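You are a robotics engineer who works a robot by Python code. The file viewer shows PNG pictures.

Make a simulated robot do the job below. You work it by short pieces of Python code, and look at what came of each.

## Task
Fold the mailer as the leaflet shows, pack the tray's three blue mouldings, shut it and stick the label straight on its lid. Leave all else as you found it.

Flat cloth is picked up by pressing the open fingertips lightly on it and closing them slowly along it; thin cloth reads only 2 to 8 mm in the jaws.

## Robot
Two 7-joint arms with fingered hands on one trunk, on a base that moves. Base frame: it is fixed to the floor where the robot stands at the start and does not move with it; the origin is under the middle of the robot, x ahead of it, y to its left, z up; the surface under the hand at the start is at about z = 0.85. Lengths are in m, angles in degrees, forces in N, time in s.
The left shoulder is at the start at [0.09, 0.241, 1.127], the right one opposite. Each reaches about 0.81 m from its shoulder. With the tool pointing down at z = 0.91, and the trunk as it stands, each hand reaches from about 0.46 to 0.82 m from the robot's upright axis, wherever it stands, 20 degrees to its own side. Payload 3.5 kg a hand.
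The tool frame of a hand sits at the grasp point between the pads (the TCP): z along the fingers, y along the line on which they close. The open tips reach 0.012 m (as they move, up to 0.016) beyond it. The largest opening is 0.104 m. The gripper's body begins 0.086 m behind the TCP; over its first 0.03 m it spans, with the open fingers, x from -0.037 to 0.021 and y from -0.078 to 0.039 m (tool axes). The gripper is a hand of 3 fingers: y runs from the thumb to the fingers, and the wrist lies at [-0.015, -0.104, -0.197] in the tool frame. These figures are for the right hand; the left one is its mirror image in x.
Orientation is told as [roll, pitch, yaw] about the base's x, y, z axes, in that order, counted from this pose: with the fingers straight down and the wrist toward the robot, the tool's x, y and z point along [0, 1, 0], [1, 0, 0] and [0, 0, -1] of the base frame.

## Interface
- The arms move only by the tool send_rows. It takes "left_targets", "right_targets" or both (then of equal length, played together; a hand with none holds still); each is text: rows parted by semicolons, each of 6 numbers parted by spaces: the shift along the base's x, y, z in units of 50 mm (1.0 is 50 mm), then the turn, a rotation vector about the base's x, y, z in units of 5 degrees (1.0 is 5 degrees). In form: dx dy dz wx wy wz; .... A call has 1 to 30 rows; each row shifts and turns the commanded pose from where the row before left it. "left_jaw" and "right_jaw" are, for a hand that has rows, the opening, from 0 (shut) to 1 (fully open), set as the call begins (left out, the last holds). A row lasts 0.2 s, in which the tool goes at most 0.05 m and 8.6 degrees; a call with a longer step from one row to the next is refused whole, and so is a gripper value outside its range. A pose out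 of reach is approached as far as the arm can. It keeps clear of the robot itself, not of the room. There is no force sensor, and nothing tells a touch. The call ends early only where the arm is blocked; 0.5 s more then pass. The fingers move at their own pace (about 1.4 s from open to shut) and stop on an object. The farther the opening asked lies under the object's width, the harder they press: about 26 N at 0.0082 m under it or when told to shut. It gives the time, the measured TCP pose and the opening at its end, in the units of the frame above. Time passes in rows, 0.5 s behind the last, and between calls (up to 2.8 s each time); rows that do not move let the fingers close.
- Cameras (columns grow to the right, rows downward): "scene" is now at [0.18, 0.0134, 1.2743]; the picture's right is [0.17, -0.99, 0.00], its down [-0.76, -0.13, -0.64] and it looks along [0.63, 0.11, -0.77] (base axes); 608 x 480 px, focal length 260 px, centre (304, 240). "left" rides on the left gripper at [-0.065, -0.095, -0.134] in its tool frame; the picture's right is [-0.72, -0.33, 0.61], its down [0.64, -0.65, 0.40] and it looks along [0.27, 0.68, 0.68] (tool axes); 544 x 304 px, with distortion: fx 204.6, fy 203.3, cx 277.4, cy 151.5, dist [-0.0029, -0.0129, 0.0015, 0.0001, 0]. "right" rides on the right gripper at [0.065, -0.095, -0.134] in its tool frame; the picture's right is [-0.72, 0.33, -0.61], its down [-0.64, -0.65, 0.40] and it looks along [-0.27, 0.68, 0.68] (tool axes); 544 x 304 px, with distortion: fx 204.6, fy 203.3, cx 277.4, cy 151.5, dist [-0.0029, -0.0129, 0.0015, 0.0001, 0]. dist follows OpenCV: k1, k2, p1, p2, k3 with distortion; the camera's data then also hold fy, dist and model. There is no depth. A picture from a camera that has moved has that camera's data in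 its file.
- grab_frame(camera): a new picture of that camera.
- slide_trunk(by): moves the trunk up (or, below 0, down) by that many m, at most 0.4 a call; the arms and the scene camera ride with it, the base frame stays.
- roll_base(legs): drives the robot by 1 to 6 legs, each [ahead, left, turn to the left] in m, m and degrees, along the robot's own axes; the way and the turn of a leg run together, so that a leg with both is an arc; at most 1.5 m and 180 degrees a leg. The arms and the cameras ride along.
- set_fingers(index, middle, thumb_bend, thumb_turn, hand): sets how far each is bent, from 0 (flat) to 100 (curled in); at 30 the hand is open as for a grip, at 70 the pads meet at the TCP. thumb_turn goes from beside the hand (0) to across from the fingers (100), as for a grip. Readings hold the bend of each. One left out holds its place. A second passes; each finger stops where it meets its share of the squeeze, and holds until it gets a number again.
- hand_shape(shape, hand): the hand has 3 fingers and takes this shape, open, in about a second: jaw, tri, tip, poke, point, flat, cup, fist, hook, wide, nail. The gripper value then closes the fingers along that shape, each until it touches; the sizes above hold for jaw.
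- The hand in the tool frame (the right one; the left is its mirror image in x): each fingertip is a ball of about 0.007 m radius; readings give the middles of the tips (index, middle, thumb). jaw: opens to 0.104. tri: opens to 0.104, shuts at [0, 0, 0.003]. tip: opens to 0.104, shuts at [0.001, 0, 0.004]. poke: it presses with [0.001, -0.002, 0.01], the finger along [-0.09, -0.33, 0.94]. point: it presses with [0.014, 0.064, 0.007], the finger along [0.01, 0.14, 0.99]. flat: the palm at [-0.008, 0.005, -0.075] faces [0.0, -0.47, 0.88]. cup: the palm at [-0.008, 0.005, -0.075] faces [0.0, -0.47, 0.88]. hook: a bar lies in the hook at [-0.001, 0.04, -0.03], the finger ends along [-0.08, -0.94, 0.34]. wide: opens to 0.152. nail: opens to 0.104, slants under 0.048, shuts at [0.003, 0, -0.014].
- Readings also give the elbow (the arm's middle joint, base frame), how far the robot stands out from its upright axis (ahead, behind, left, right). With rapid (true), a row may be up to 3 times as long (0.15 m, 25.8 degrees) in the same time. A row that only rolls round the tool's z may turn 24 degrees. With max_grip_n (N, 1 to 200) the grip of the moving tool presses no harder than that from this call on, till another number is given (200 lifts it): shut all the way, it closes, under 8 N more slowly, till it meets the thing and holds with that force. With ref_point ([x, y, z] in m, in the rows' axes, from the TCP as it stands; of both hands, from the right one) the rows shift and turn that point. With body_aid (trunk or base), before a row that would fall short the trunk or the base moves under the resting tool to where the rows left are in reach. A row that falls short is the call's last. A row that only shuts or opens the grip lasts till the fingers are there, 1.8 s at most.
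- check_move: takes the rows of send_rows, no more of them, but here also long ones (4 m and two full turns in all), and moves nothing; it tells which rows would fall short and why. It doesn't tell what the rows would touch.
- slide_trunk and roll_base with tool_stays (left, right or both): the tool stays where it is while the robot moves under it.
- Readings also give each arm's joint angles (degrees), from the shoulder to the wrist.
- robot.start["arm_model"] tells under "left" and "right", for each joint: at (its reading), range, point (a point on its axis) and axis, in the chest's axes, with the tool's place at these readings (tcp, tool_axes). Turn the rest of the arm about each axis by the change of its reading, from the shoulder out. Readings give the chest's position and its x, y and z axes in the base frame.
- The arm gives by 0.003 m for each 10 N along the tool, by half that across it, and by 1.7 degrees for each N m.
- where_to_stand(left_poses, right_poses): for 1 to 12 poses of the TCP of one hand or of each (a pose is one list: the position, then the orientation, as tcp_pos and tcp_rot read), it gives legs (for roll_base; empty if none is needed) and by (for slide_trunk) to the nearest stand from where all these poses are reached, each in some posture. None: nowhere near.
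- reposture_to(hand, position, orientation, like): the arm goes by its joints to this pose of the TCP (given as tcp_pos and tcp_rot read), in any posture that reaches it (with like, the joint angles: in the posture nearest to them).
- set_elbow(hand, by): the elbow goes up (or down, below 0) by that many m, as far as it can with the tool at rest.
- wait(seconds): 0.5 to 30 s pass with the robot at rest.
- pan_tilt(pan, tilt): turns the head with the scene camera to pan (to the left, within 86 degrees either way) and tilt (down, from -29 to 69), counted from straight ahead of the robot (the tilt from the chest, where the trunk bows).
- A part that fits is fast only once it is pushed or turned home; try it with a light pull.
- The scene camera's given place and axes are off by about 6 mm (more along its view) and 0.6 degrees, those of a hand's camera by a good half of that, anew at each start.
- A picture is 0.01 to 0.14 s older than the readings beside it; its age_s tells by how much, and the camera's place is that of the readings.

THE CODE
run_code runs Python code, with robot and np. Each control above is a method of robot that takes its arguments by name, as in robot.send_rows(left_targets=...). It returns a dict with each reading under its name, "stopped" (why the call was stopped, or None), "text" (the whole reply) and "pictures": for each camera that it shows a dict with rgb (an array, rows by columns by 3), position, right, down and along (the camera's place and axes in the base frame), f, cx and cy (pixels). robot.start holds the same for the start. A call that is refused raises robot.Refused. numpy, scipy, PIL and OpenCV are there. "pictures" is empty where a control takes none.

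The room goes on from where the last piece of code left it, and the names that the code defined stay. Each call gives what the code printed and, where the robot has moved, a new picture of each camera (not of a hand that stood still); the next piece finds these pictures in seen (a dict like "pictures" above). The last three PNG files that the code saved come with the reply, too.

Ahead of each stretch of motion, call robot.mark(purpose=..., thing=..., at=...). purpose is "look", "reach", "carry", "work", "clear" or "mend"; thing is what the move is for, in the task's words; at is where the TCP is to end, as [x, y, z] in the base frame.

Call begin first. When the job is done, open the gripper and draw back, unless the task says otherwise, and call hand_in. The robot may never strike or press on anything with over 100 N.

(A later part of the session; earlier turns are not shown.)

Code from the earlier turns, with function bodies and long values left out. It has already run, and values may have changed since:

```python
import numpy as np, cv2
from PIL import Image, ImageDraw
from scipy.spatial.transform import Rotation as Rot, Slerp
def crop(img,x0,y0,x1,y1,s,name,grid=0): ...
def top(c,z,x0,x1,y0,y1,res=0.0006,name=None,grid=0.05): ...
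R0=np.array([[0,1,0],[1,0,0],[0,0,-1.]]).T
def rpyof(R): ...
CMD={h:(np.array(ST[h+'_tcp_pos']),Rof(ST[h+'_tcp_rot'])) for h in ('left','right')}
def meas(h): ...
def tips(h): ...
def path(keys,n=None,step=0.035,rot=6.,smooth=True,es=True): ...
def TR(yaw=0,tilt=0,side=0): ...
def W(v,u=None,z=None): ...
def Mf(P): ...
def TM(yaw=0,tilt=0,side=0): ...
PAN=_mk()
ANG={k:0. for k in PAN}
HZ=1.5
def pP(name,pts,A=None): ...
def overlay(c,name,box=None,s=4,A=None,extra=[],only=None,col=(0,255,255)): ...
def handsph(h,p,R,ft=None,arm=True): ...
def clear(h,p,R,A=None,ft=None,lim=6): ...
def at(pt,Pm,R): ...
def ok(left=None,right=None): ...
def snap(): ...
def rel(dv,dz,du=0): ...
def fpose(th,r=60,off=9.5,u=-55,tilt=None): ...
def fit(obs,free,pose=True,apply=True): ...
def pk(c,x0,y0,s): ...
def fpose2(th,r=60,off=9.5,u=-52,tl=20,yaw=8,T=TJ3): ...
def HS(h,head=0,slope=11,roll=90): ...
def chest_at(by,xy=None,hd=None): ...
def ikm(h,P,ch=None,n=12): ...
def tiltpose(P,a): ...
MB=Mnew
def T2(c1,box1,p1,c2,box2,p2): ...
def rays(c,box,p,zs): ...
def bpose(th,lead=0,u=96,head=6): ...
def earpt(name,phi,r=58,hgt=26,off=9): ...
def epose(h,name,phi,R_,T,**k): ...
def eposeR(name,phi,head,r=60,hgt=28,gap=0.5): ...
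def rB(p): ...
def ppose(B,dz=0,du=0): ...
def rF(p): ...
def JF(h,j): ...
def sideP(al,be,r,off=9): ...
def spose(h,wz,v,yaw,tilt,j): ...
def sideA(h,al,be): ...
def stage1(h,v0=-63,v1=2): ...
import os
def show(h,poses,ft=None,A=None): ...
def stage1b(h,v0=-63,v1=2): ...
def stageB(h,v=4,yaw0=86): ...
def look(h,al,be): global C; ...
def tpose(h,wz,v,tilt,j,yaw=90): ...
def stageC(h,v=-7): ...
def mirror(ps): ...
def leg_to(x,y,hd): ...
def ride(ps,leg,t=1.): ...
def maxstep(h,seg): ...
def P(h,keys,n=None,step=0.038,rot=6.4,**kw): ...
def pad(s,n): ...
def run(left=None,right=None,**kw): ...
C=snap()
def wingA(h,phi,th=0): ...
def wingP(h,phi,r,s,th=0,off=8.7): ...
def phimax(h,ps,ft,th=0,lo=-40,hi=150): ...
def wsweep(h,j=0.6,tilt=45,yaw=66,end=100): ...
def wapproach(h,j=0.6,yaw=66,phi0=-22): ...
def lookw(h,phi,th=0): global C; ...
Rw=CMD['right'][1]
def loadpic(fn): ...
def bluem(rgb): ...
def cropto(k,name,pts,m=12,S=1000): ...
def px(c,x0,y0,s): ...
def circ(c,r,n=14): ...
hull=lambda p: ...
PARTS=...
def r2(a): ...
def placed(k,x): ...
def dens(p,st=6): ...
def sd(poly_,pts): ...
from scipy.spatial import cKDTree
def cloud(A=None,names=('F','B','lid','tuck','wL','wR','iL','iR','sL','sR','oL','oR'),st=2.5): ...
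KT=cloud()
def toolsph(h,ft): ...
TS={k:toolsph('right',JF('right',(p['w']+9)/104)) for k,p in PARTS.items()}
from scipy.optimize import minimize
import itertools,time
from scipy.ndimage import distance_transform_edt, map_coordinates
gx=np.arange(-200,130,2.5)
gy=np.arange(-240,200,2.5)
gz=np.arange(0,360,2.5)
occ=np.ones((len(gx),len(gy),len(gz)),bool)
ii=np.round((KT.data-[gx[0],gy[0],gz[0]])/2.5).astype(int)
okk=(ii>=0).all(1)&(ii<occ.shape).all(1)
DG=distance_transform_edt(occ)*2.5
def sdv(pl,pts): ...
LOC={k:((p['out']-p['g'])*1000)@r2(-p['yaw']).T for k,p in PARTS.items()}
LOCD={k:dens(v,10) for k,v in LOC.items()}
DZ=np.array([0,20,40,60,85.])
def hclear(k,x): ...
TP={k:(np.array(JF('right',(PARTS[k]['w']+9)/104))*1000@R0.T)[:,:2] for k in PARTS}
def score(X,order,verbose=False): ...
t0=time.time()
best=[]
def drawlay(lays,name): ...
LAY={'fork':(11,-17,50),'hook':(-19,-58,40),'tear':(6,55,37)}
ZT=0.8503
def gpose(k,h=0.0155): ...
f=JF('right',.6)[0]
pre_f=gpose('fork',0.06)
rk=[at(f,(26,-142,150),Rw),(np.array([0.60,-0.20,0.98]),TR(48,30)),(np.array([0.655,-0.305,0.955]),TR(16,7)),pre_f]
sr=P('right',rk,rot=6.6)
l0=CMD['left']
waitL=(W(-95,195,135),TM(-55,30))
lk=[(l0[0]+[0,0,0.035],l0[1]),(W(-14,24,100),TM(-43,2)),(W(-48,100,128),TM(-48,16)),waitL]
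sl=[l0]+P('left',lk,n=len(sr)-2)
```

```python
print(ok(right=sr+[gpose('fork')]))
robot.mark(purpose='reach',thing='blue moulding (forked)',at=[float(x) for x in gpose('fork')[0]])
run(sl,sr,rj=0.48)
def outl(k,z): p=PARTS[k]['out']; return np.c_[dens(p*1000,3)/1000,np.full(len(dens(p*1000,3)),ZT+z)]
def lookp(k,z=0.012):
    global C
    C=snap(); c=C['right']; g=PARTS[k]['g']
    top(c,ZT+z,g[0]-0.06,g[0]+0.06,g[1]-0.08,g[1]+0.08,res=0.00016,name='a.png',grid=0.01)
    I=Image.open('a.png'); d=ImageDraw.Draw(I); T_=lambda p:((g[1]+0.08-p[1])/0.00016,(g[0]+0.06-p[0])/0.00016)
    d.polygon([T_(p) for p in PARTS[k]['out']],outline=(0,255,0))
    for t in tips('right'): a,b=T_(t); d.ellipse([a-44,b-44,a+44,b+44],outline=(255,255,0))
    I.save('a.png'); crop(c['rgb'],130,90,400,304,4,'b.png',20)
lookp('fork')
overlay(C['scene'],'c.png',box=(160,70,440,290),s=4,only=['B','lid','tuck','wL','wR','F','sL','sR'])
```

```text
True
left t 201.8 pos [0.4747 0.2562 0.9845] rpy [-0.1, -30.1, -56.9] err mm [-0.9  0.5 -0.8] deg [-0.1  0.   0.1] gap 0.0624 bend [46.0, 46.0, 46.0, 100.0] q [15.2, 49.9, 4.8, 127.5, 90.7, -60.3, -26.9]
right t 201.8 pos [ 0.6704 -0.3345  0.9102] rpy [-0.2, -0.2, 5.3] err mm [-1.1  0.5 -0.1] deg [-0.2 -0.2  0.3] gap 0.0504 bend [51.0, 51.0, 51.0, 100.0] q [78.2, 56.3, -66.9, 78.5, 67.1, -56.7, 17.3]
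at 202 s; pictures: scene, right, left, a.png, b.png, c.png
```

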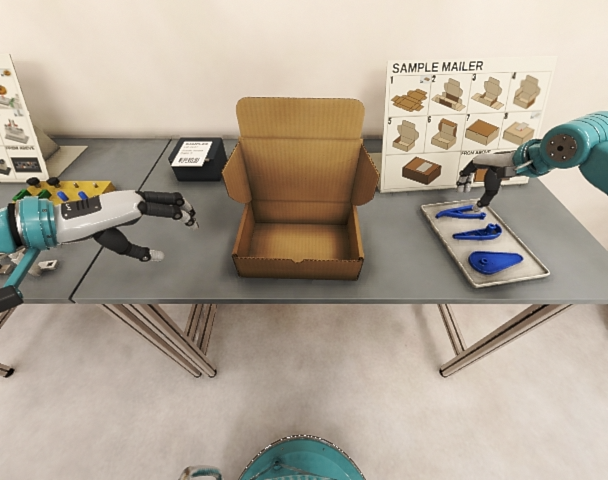

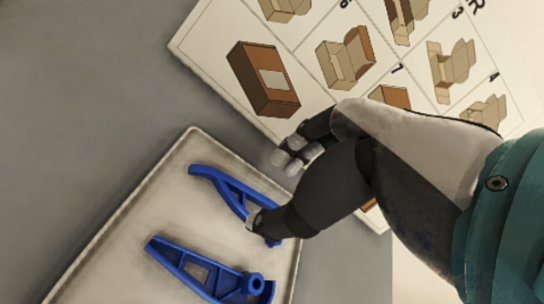

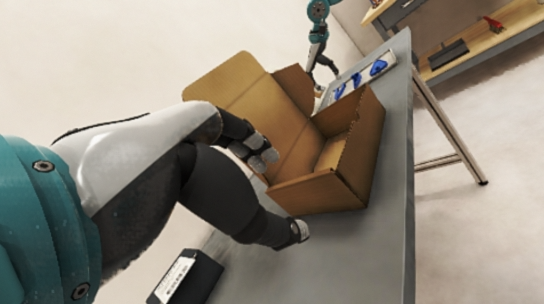

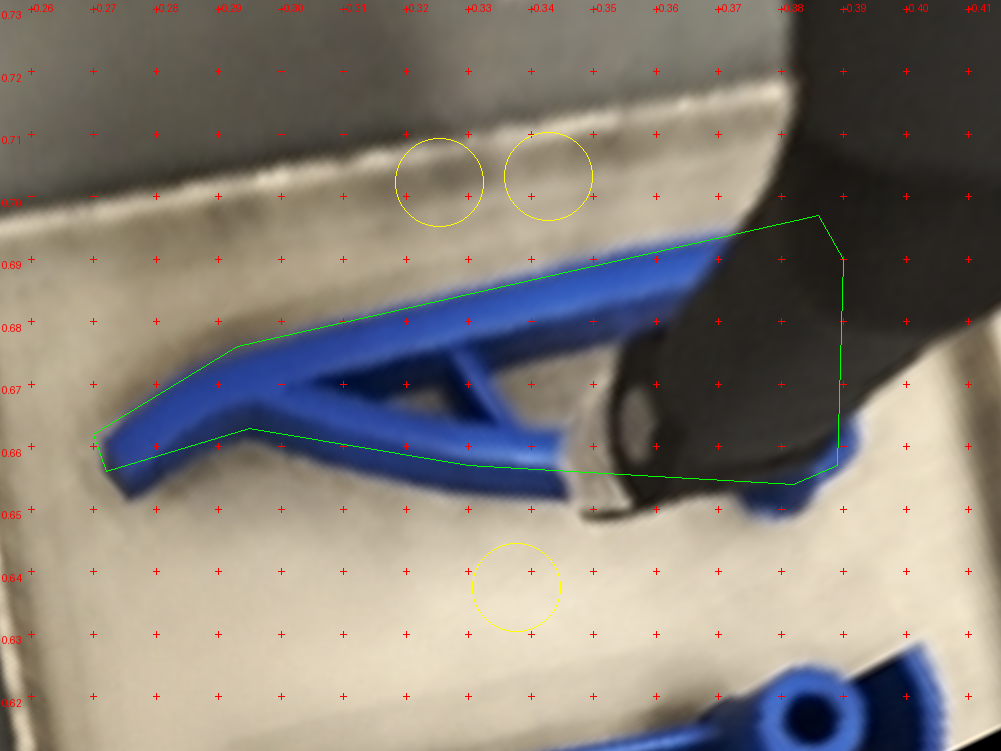

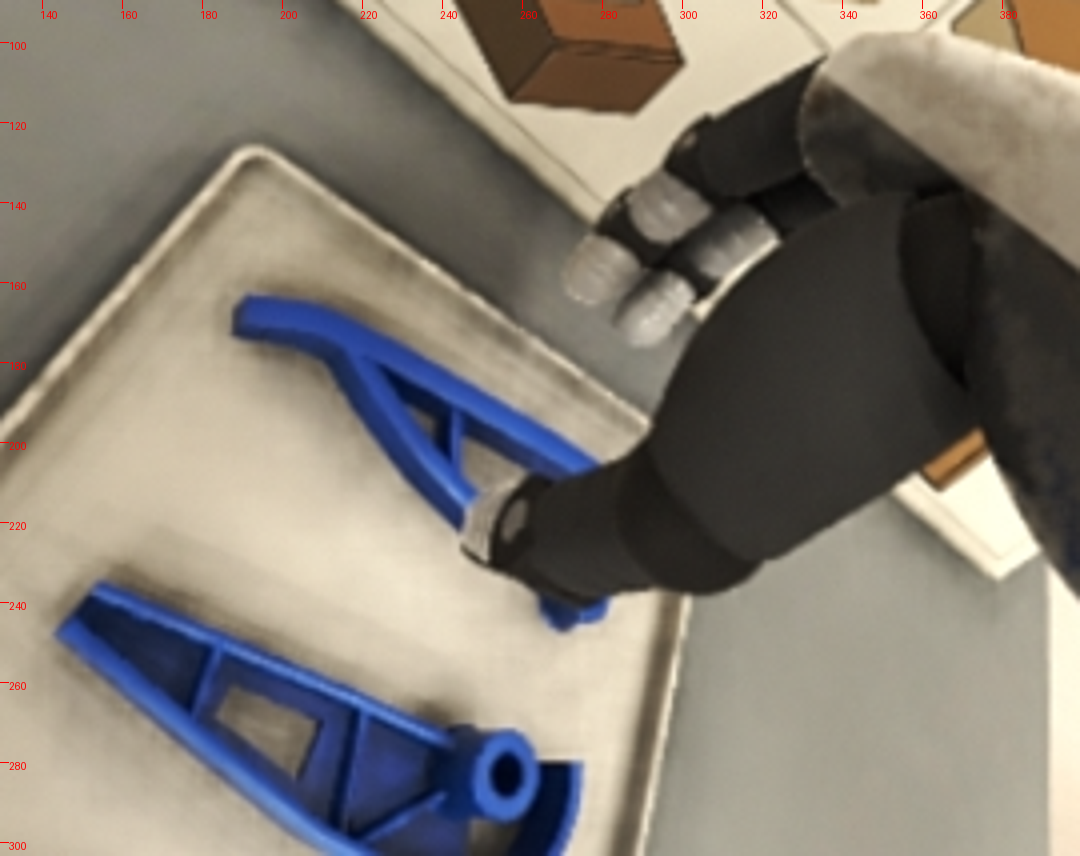

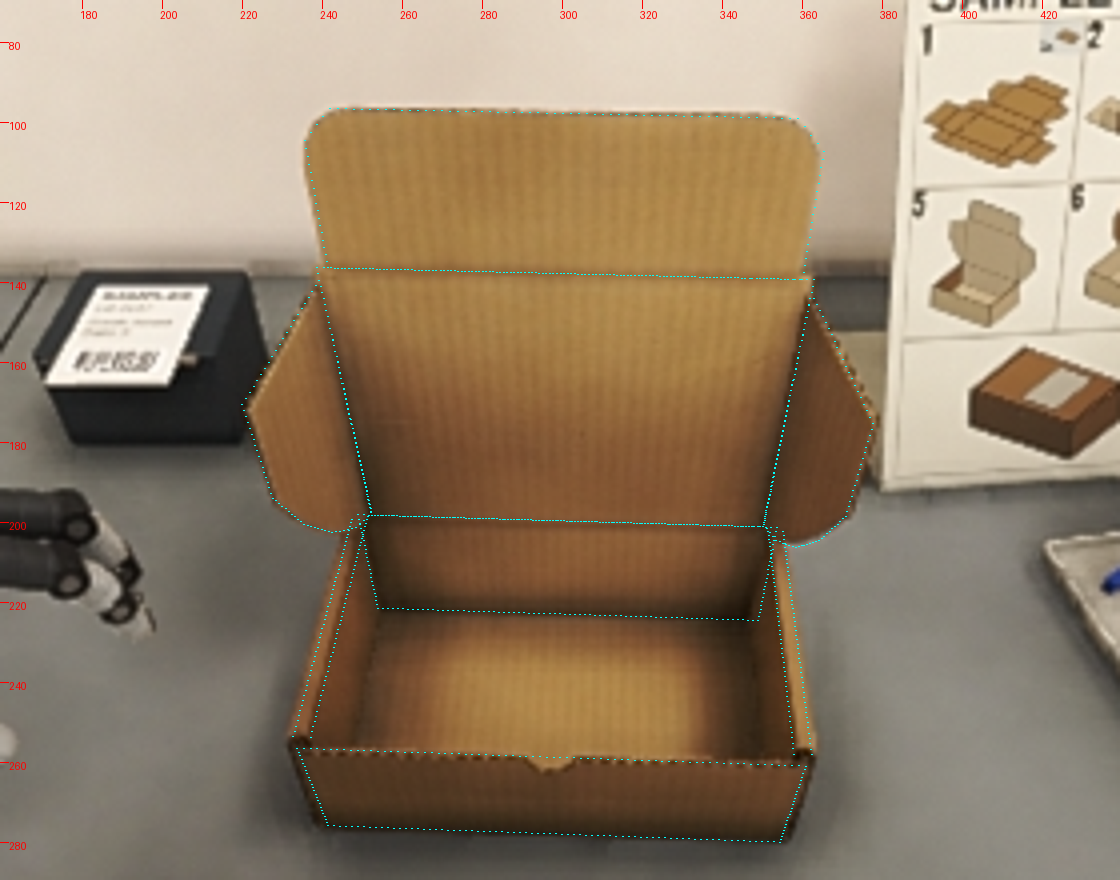

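```python
PARTS['fork']['yaw']=9; PARTS['fork']['g']=(0.671,-0.335); LAY['fork']=(11,-17,54)
g=(np.array([0.672,-0.3355,ZT+0.0155]),TR(9))
robot.mark(purpose='reach',thing='blue moulding (forked)',at=[float(x) for x in g[0]])
r=run(right=P('right',[(g[0]+[0,0,0.025],g[1]),g],n=4),rj=0.36)
print(np.round(tips('right'),4))
lookp('fork')
```

```text
right t 203.1 pos [ 0.6699 -0.3354  0.8664] rpy [-0.1, -0.2, 8.9] err mm [-2.1  0.1  0.6] deg [-0.1 -0.2 -0.1] gap 0.035 bend [56.0, 56.0, 57.0, 100.0] q [73.5, 54.8, -67.0, 74.4, 68.9, -50.6, 10.8]
[[ 0.6945 -0.3255  0.8626]
 [ 0.6964 -0.3419  0.8624]
 [ 0.6439 -0.3395  0.8629]]
at 203 s; pictures: scene, right, a.png, b.png
```

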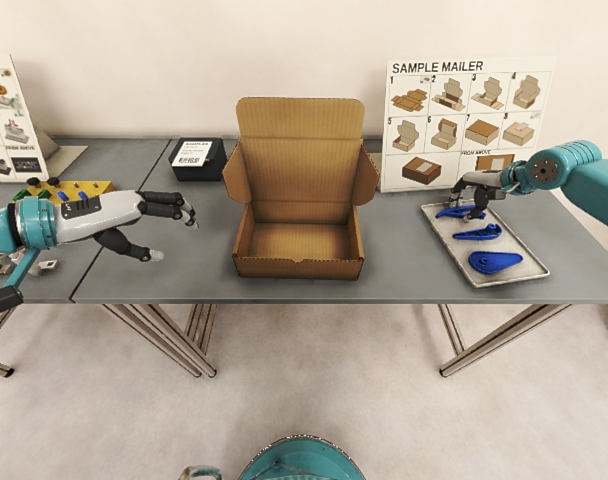

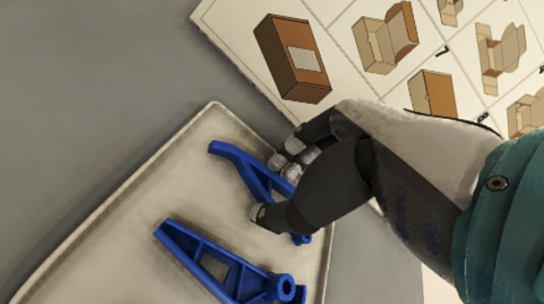

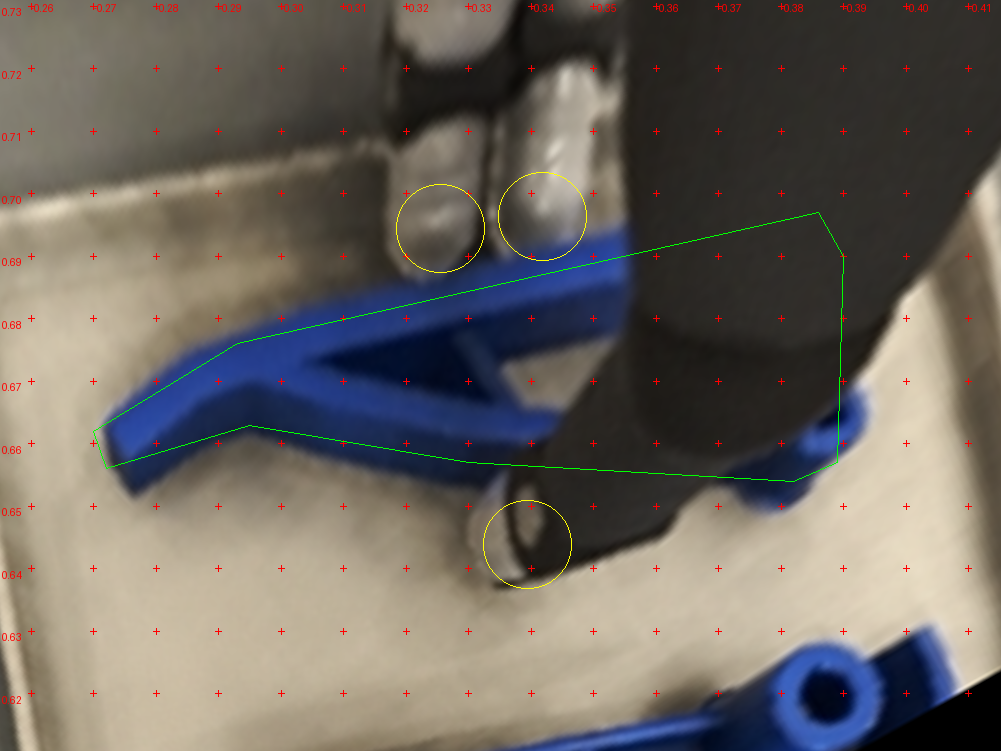

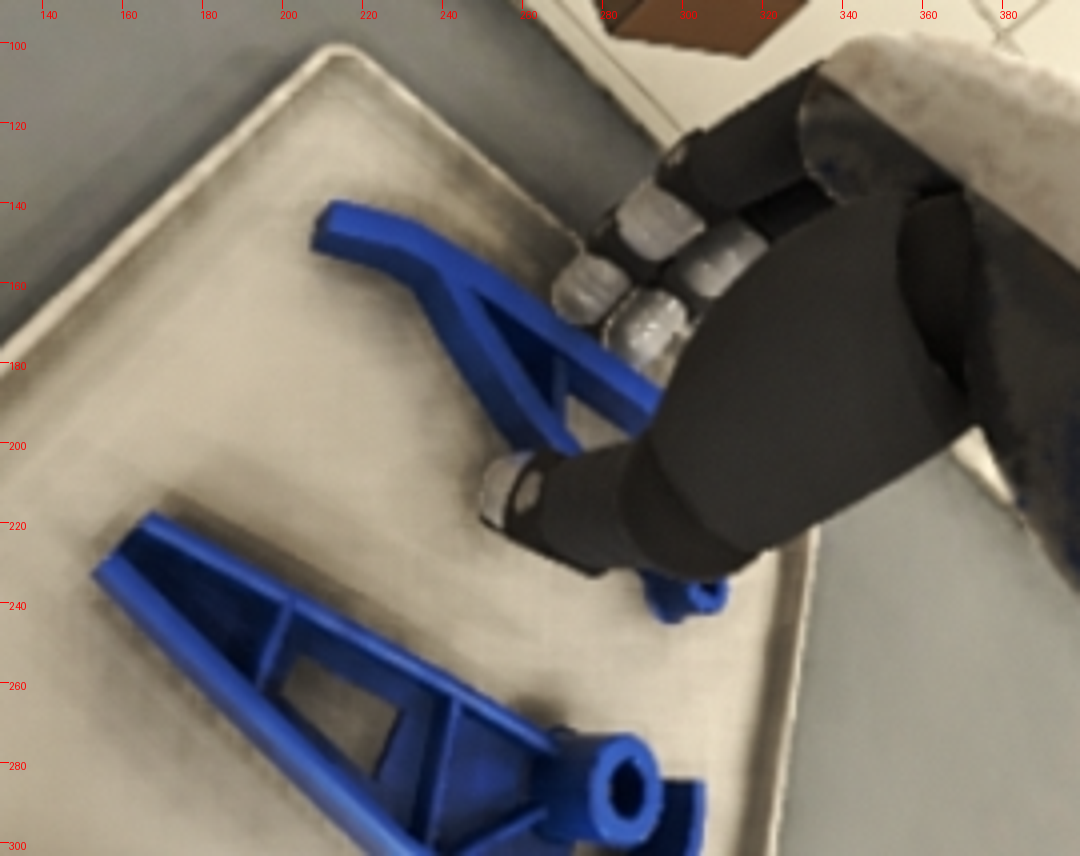

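```python
g=(np.array([0.672,-0.3355,ZT+0.0142]),TR(9))
robot.mark(purpose='reach',thing='blue moulding (forked)',at=[float(x) for x in g[0]])
run(right=[g]*3,rj=0.1,max_grip_n=12)
print(np.round(tips('right'),4))
def partpts(k,ps,hs=(-12,0,8)):
    L=np.vstack([np.c_[LOCD[k],np.full(len(LOCD[k]),z)] for z in hs])/1000
    return ps[0]+L@(ps[1]@R0.T).T
def carry_check(k,seg,ft=None):
    for ps in seg:
        q=Mf(partpts(k,ps)); d=KT.query(q)[0].min()-1.5
        print(np.round(Mf(ps[0])),np.round(rpyof(ps[1])[2]),'part',round(d),clear('right',*ps,None,ft,12))
def carry_keys2(k,zpl=0.0150):
    v,u,yw=LAY[k]; p0,R_=CMD['right']; y0=rpyof(R_)[2]-MB['yaw']
    m0=Mf(p0); vv=min(-62,m0[0])
    return [(p0+[0,0,0.03],R_),(W((m0[0]*0.45+vv*0.55),m0[1]*0.55-160*0.45,92),TM(y0*0.7+yw*0.3)),(W(-66,-150,112),TM(y0*0.3+yw*0.7)),(W(v-18,u-22,112),TM(yw)),(W(v,u,78),TM(yw)),(W(v,u,35),TM(yw)),(W(v,u,zpl*1000),TM(yw))]
sr=P('right',carry_keys2('fork'),step=0.04)
carry_check('fork',sr); print(len(sr),ok(right=sr))
lookp('fork')
```

```text
right t 204.1 pos [ 0.6699 -0.3352  0.866 ] rpy [-0.1, -0.1, 8.9] err mm [-2.1  0.3  1.5] deg [-0.1 -0.1 -0.1] gap 0.0246 bend [62.0, 61.0, 60.0, 100.0] q [73.5, 54.7, -67.0, 74.3, 69.0, -50.6, 10.7]
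[[ 0.6873 -0.3272  0.8616]
 [ 0.6902 -0.3435  0.8624]
 [ 0.6512 -0.3385  0.8628]]
[ 122. -389.   36.] 9.0 part 208 {}
[ 121. -387.   51.] 10.0 part 206 {}
[ 108. -376.   64.] 13.0 part 194 {}
[  83. -352.   75.] 15.0 part 169 {}
[  51. -320.   84.] 19.0 part 133 {}
[  21. -286.   92.] 22.0 part 105 {}
[  -7. -253.   99.] 26.0 part 79 {}
[ -36. -217.  106.] 31.0 part 49 {}
[ -59. -179.  111.] 35.0 part 31 {}
[ -66. -142.  112.] 40.0 part 24 {}
[ -51. -102.  112.] 44.0 part 17 {}
[-26. -65. 112.] 48.0 part 22 {}
[ -6. -38. 112.] 52.0 part 22 {}
[ 10. -19.  87.] 52.0 part 9 {}
[ 11. -17.  60.] 52.0 part 9 {}
[ 11. -17.  34.] 52.0 part 9 {'wR': ('wrist', 9.8)}
[ 11. -17.  15.] 52.0 part 9 {'base': ('indextip', 0.6), 'wR': ('wrist', 6.1), 'table': ('indextip', 3.6)}
17 True
at 204 s; pictures: scene, right, a.png, b.png
```

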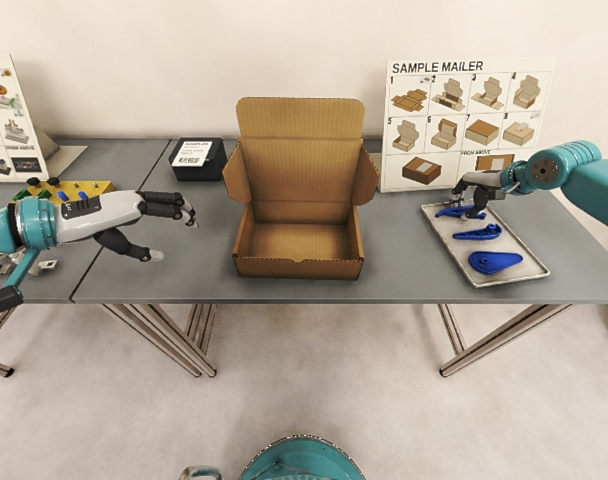

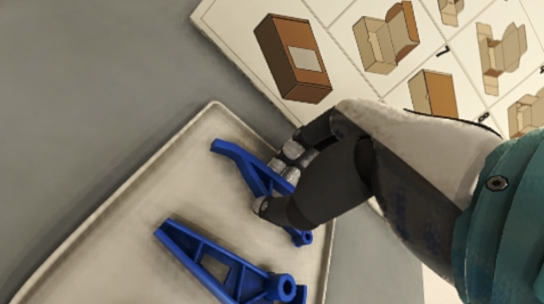

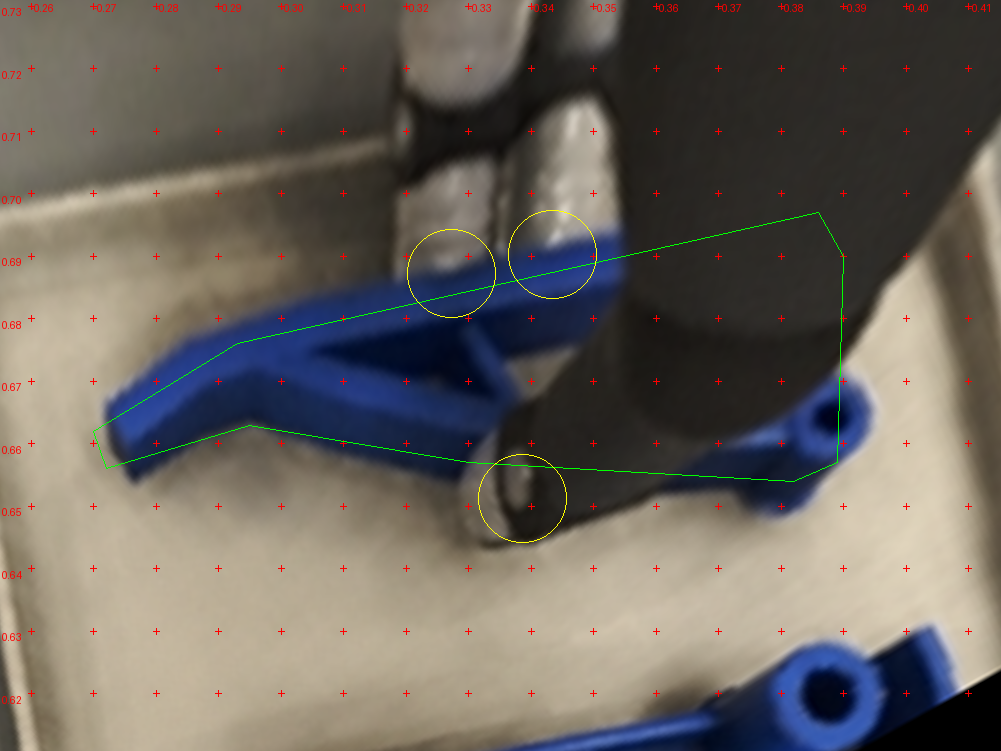

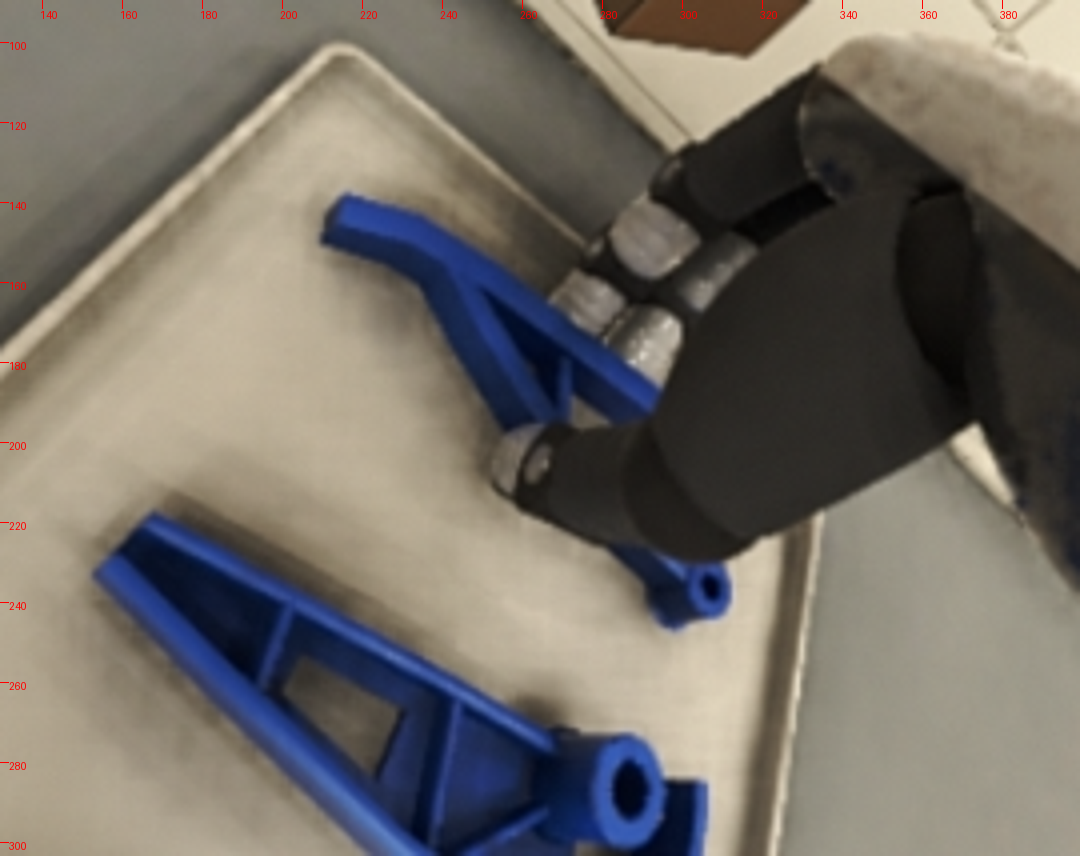

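```python
C_fk=C
ims=[]
for c,z in ((C['right'],0.013),(C['scene'],0.013)):
    top(c,ZT+z,0.57,0.65,-0.42,-0.27,res=0.00016,name='t.png',grid=0.01)
    I=Image.open('t.png').copy(); d=ImageDraw.Draw(I); T_=lambda p:((-0.27-p[1])/0.00016,(0.65-p[0])/0.00016)
    d.polygon([T_(p) for p in PARTS['hook']['out']],outline=(0,255,0)); ims.append(np.array(I))
Image.fromarray(np.vstack(ims)).save('a.png'); os.remove('t.png')
```

```text
at 204 s; pictures: a.png
```

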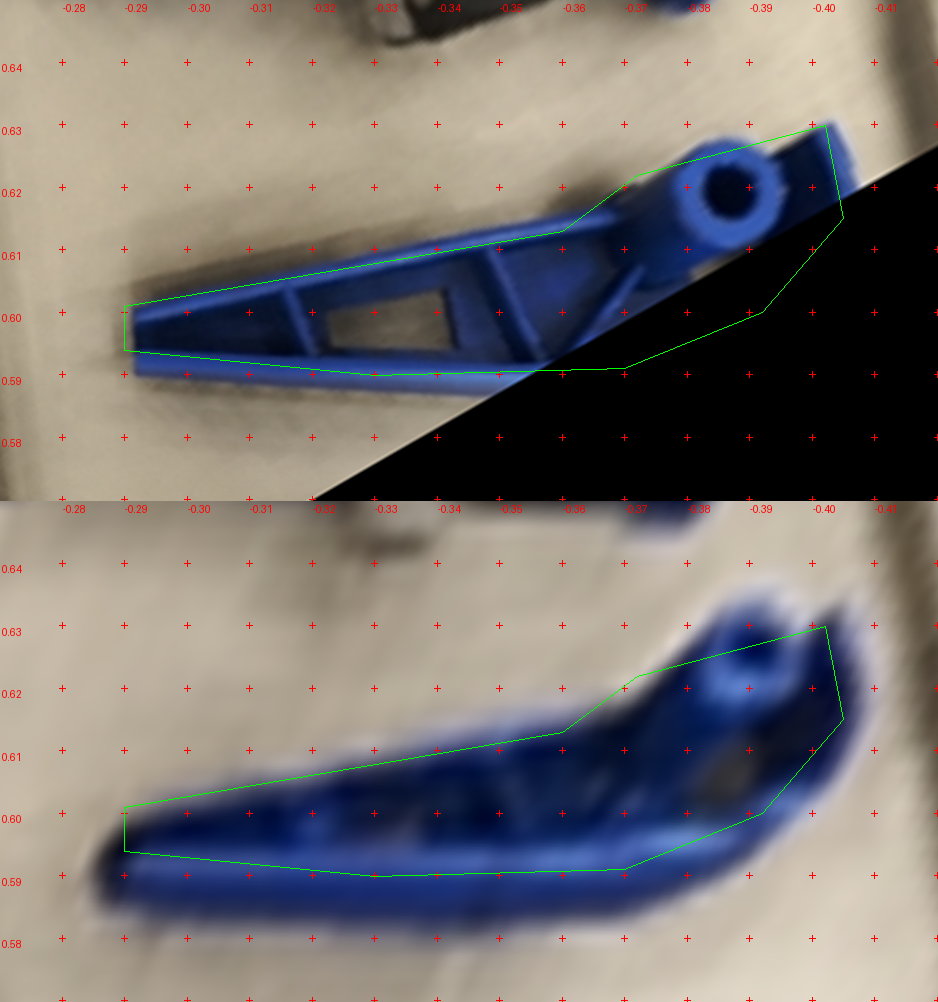

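```python
PARTS['hook']['out']=np.array([(0.590,-0.291),(0.600,-0.291),(0.615,-0.362),(0.622,-0.372),(0.629,-0.402),(0.615,-0.405),(0.600,-0.392),(0.590,-0.370),(0.588,-0.340)])
def relocal(k):
    p=PARTS[k]; LOC[k]=((p['out']-p['g'])*1000)@r2(-p['yaw']).T; LOCD[k]=dens(LOC[k],10)
PARTS['fork']['g']=(0.670,-0.335); relocal('fork'); relocal('hook')
LAY['fork']=(9,-16,53)
sr=P('right',carry_keys2('fork'),step=0.04); print(len(sr))
robot.mark(purpose='carry',thing='blue moulding (forked)',at=[float(x) for x in sr[-1][0]])
run(right=sr[:14]); rest=sr[14:]
def lookb(k):
    global C
    C=snap(); ex=list(partpts(k,meas('right'),(0,)))
    overlay(C['scene'],'a.png',box=(215,160,385,290),s=6,only=['B','wL','wR','F','sL','sR'],extra=ex)
    overlay(C['right'],'b.png',box=(100,30,420,304),s=3.5,only=['B','F','iL','iR'],extra=ex)
lookb('fork')
```

```text
17
right t 207.4 pos [0.5685 0.04   0.9366] rpy [0.2, 0.1, 51.0] err mm [-2.   0.5 -0.9] deg [0.  0.2 0.1] gap 0.0244 bend [62.0, 61.0, 61.0, 100.0] q [83.3, 25.7, -73.3, 97.8, 65.0, -66.0, 19.3]
at 207 s; pictures: scene, right, a.png, b.png
```

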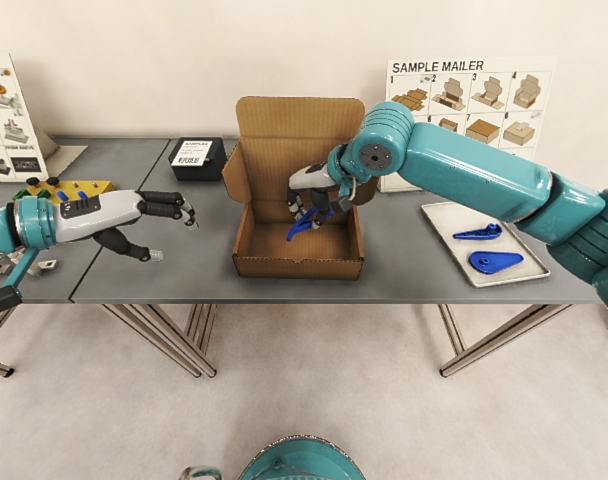

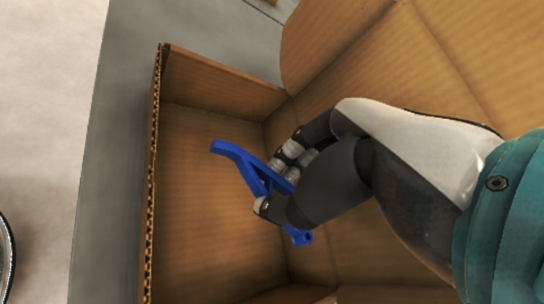

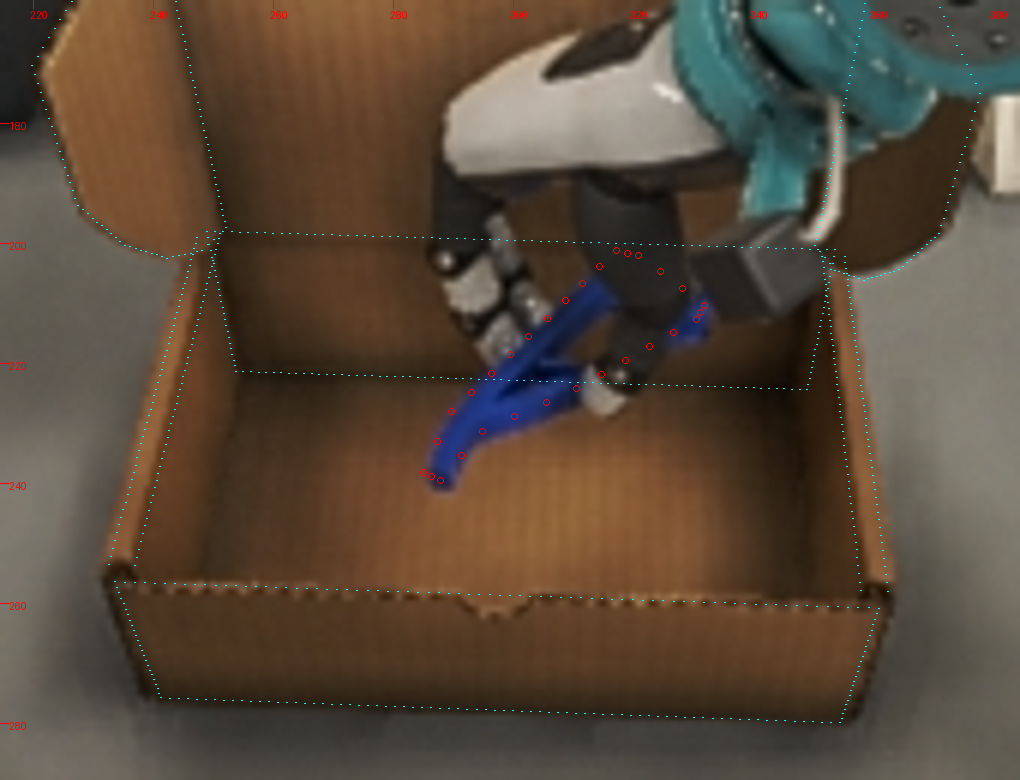

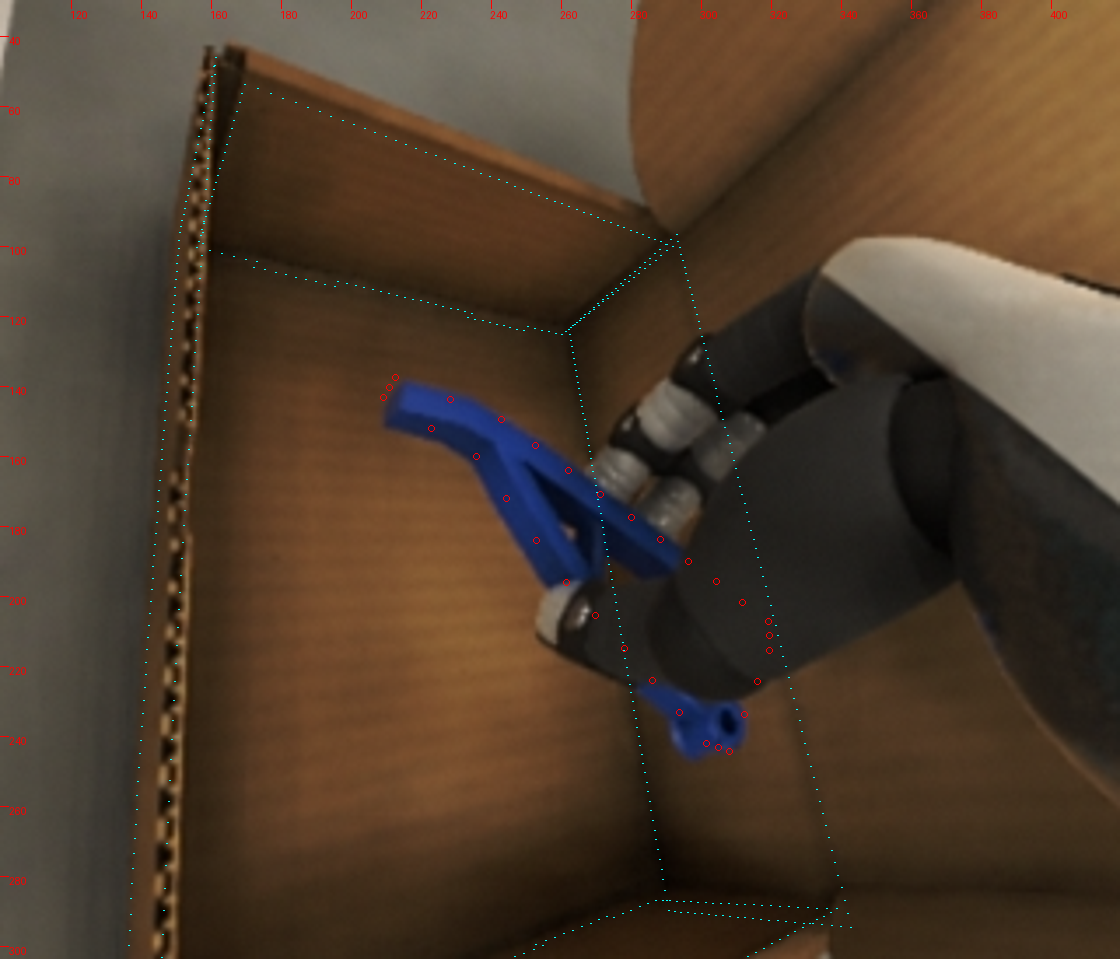

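```python
def place(k,z=16.0):
    v,u,yw=LAY[k]; seg=P('right',[(W(v,u,55),TM(yw)),(W(v,u,z),TM(yw))],n=4)
    robot.mark(purpose='carry',thing='blue moulding (%s)'%NM[k],at=[float(x) for x in seg[-1][0]])
    return run(right=seg)
NM={'fork':'forked','hook':'hooked','tear':'flat'}
def back_keys(k,k2,h=0.045):
    v,u,yw=LAY[k]; g=gpose(k2,h); m=Mf(g[0]); y2=PARTS[k2]['yaw']-MB['yaw']
    return [(W(v,u,45),TM(yw)),(W(v-3,u-3,92),TM(yw)),(W(min(v-20,-35),min(u-30,-75),108),TM(yw*0.85+y2*0.15)),(W(-62,-165,105),TM(yw*0.6+y2*0.4)),(W(m[0]*0.7-62*0.3,m[1]*0.75-165*0.25,75),TM(yw*0.15+y2*0.85)),g]
PARTS['hook'].update(g=(0.601,-0.353),yaw=9); relocal('hook')
r=place('fork')
print(np.round(Mf(tips('right')),1).tolist())
sr=[CMD['right']]*2+P('right',back_keys('fork','hook'),step=0.04)
show('right',sr,JF('right',.36))
if not r.get('stopped') and abs(Mf(meas('right')[0])[2]-16)<3:
    robot.mark(purpose='clear',thing='blue moulding (forked)',at=[float(x) for x in sr[5][0]])
    run(right=sr[:6],rj=0.36,max_grip_n=200); rest=sr[6:]
    C=snap(); v,u,yw=LAY['fork']; ex=list(partpts('fork',(W(v,u,15),TM(yw)),(0,)))
    overlay(C['scene'],'a.png',box=(215,160,385,290),s=6,only=['B','wL','wR','F','sL','sR'],extra=ex)
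    overlay(C['right'],'b.png',box=(100,30,420,304),s=3.5,only=['B','F','iL','iR'],extra=ex)
```

```text
right t 208.7 pos [0.57   0.0425 0.8655] rpy [0.1, 0.0, 50.8] err mm [-2.   1.4 -0.8] deg [ 0.1  0.1 -0.1] gap 0.0225 bend [62.0, 60.0, 61.0, 100.0] q [76.5, 25.0, -77.2, 94.1, 58.7, -58.4, 18.1]
[[12.7, 3.0, 11.0], [28.0, -5.2, 11.1], [-4.2, -30.1, 12.0]]
[0.572 0.041 0.866] [ 0.  0. 51.] tips [[20, 8, 12], [33, -2, 12], [-7, -37, 13]] {'base': ('indextip', 2.0), 'table': ('indextip', 5.0)}
[0.572 0.041 0.866] [ 0.  0. 51.] tips [[20, 8, 12], [33, -2, 12], [-7, -37, 13]] {'base': ('indextip', 2.0), 'table': ('indextip', 5.0)}
[0.572 0.041 0.888] [ 0.  0. 51.] tips [[20, 8, 34], [33, -2, 34], [-7, -37, 35]] {}
[0.571 0.04  0.919] [ 0.  0. 51.] tips [[19, 7, 65], [33, -3, 65], [-8, -38, 66]] {}
[0.567 0.036 0.945] [ 0.  0. 50.] tips [[15, 3, 91], [29, -7, 91], [-12, -42, 92]] {}
[0.541 0.007 0.956] [ 0.  0. 47.] tips [[-8, -28, 102], [5, -39, 102], [-38, -72, 103]] {}
[ 0.518 -0.033  0.958] [ 0.  0. 43.] tips [[-29, -70, 104], [-17, -82, 104], [-62, -111, 105]] {}
[ 0.5   -0.077  0.957] [ 0.  0. 37.] tips [[-43, -116, 102], [-32, -129, 102], [-79, -154, 103]] {}
[ 0.497 -0.122  0.954] [ 0.  0. 32.] tips [[-42, -163, 100], [-33, -177, 100], [-82, -197, 101]] {}
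[ 0.508 -0.167  0.95 ] [ 0.  0. 28.] tips [[-28, -208, 95], [-19, -223, 95], [-70, -240, 96]] {}
[ 0.527 -0.21   0.943] [ 0.  0. 24.] tips [[-6, -252, 89], [1, -267, 89], [-51, -280, 90]] {}
[ 0.548 -0.249  0.935] [ 0.  0. 20.] tips [[17, -292, 81], [23, -308, 81], [-29, -317, 82]] {}
[ 0.566 -0.284  0.927] [ 0.  0. 16.] tips [[37, -328, 73], [42, -344, 73], [-11, -350, 74]] {}
[ 0.58  -0.313  0.917] [ 0.  0. 13.] tips [[53, -357, 63], [57, -373, 63], [3, -376, 64]] {}
[ 0.592 -0.336  0.905] [ 0.  0. 11.] tips [[66, -380, 51], [70, -397, 51], [16, -398, 52]] {}
[ 0.601 -0.353  0.895] [0. 0. 9.] tips [[76, -398, 41], [79, -415, 41], [26, -414, 42]] {}
right t 211.2 pos [0.5377 0.0084 0.9542] rpy [-0.1, -0.3, 46.9] err mm [-3.7  1.6 -1.9] deg [ 0.2 -0.3  0.1] gap 0.0368 bend [55.0, 55.0, 56.0, 100.0] q [83.7, 33.4, -72.4, 110.0, 63.3, -69.1, 28.1]
at 211 s; pictures: scene, right, a.png, b.png
```

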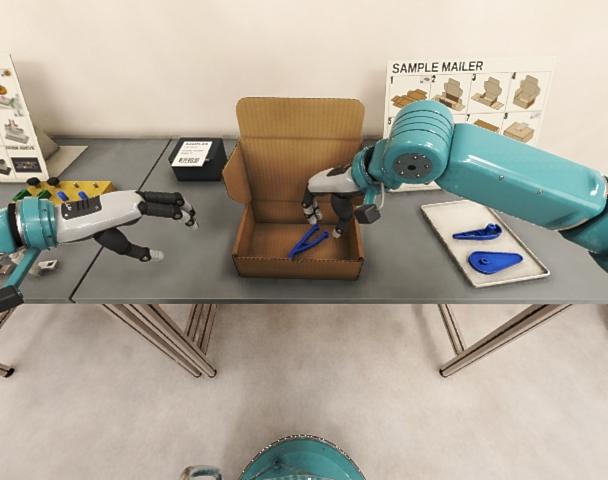

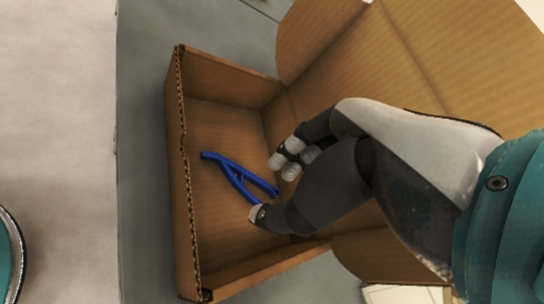

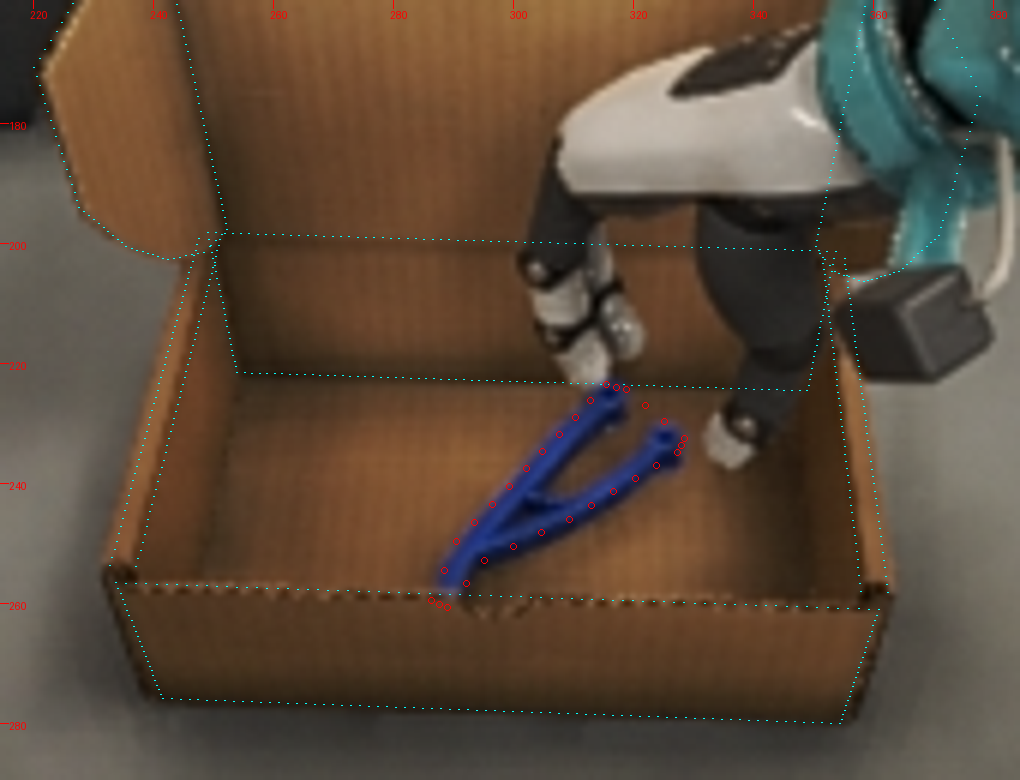

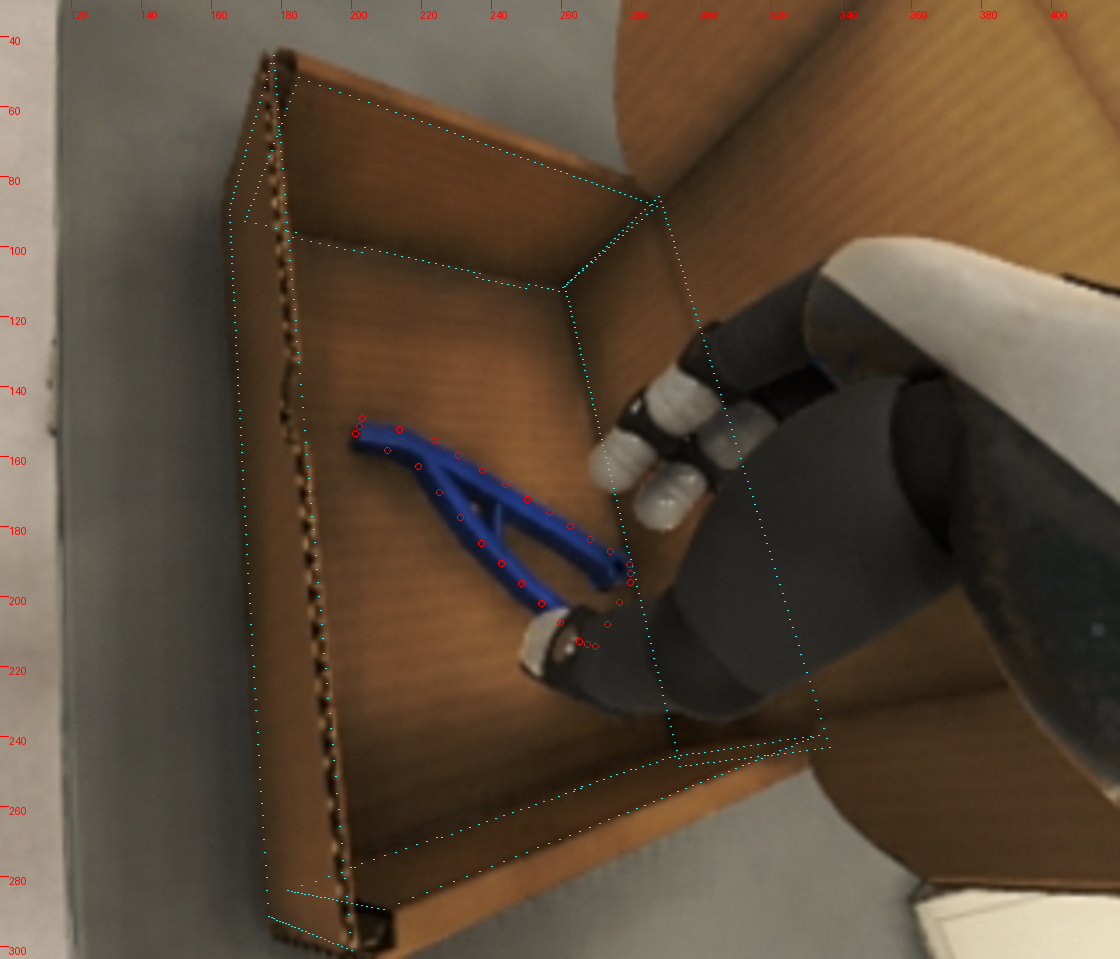

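```python
g=(np.array([0.603,-0.3535,ZT+0.0148]),TR(9))
seg=rest[:-1]+path([rest[-2],(g[0]+[-0.001,0.001,0.03],g[1]),g],n=4)
print(maxstep('right',seg)); print([np.round(s[0],3) for s in seg[-5:]])
robot.mark(purpose='reach',thing='blue moulding (hooked)',at=[float(x) for x in g[0]])
run(right=seg); print(np.round(tips('right'),4))
lookp('hook',0.013)
```

```text
(np.float64(0.0477), np.float64(5.1))
[array([ 0.592, -0.336,  0.905]), array([ 0.598, -0.346,  0.902]), array([ 0.602, -0.353,  0.892]), array([ 0.603, -0.353,  0.878]), array([ 0.603, -0.353,  0.865])]
right t 214.1 pos [ 0.6001 -0.3526  0.8668] rpy [0.2, -0.3, 8.9] err mm [-2.9  0.9  1.7] deg [ 0.2 -0.3 -0.1] gap 0.0373 bend [55.0, 55.0, 56.0, 100.0] q [67.6, 68.9, -66.8, 92.5, 68.1, -47.7, 17.9]
[[ 0.6247 -0.3421  0.8628]
 [ 0.6273 -0.3592  0.8629]
 [ 0.5732 -0.356   0.8637]]
at 214 s; pictures: scene, right, a.png, b.png
```

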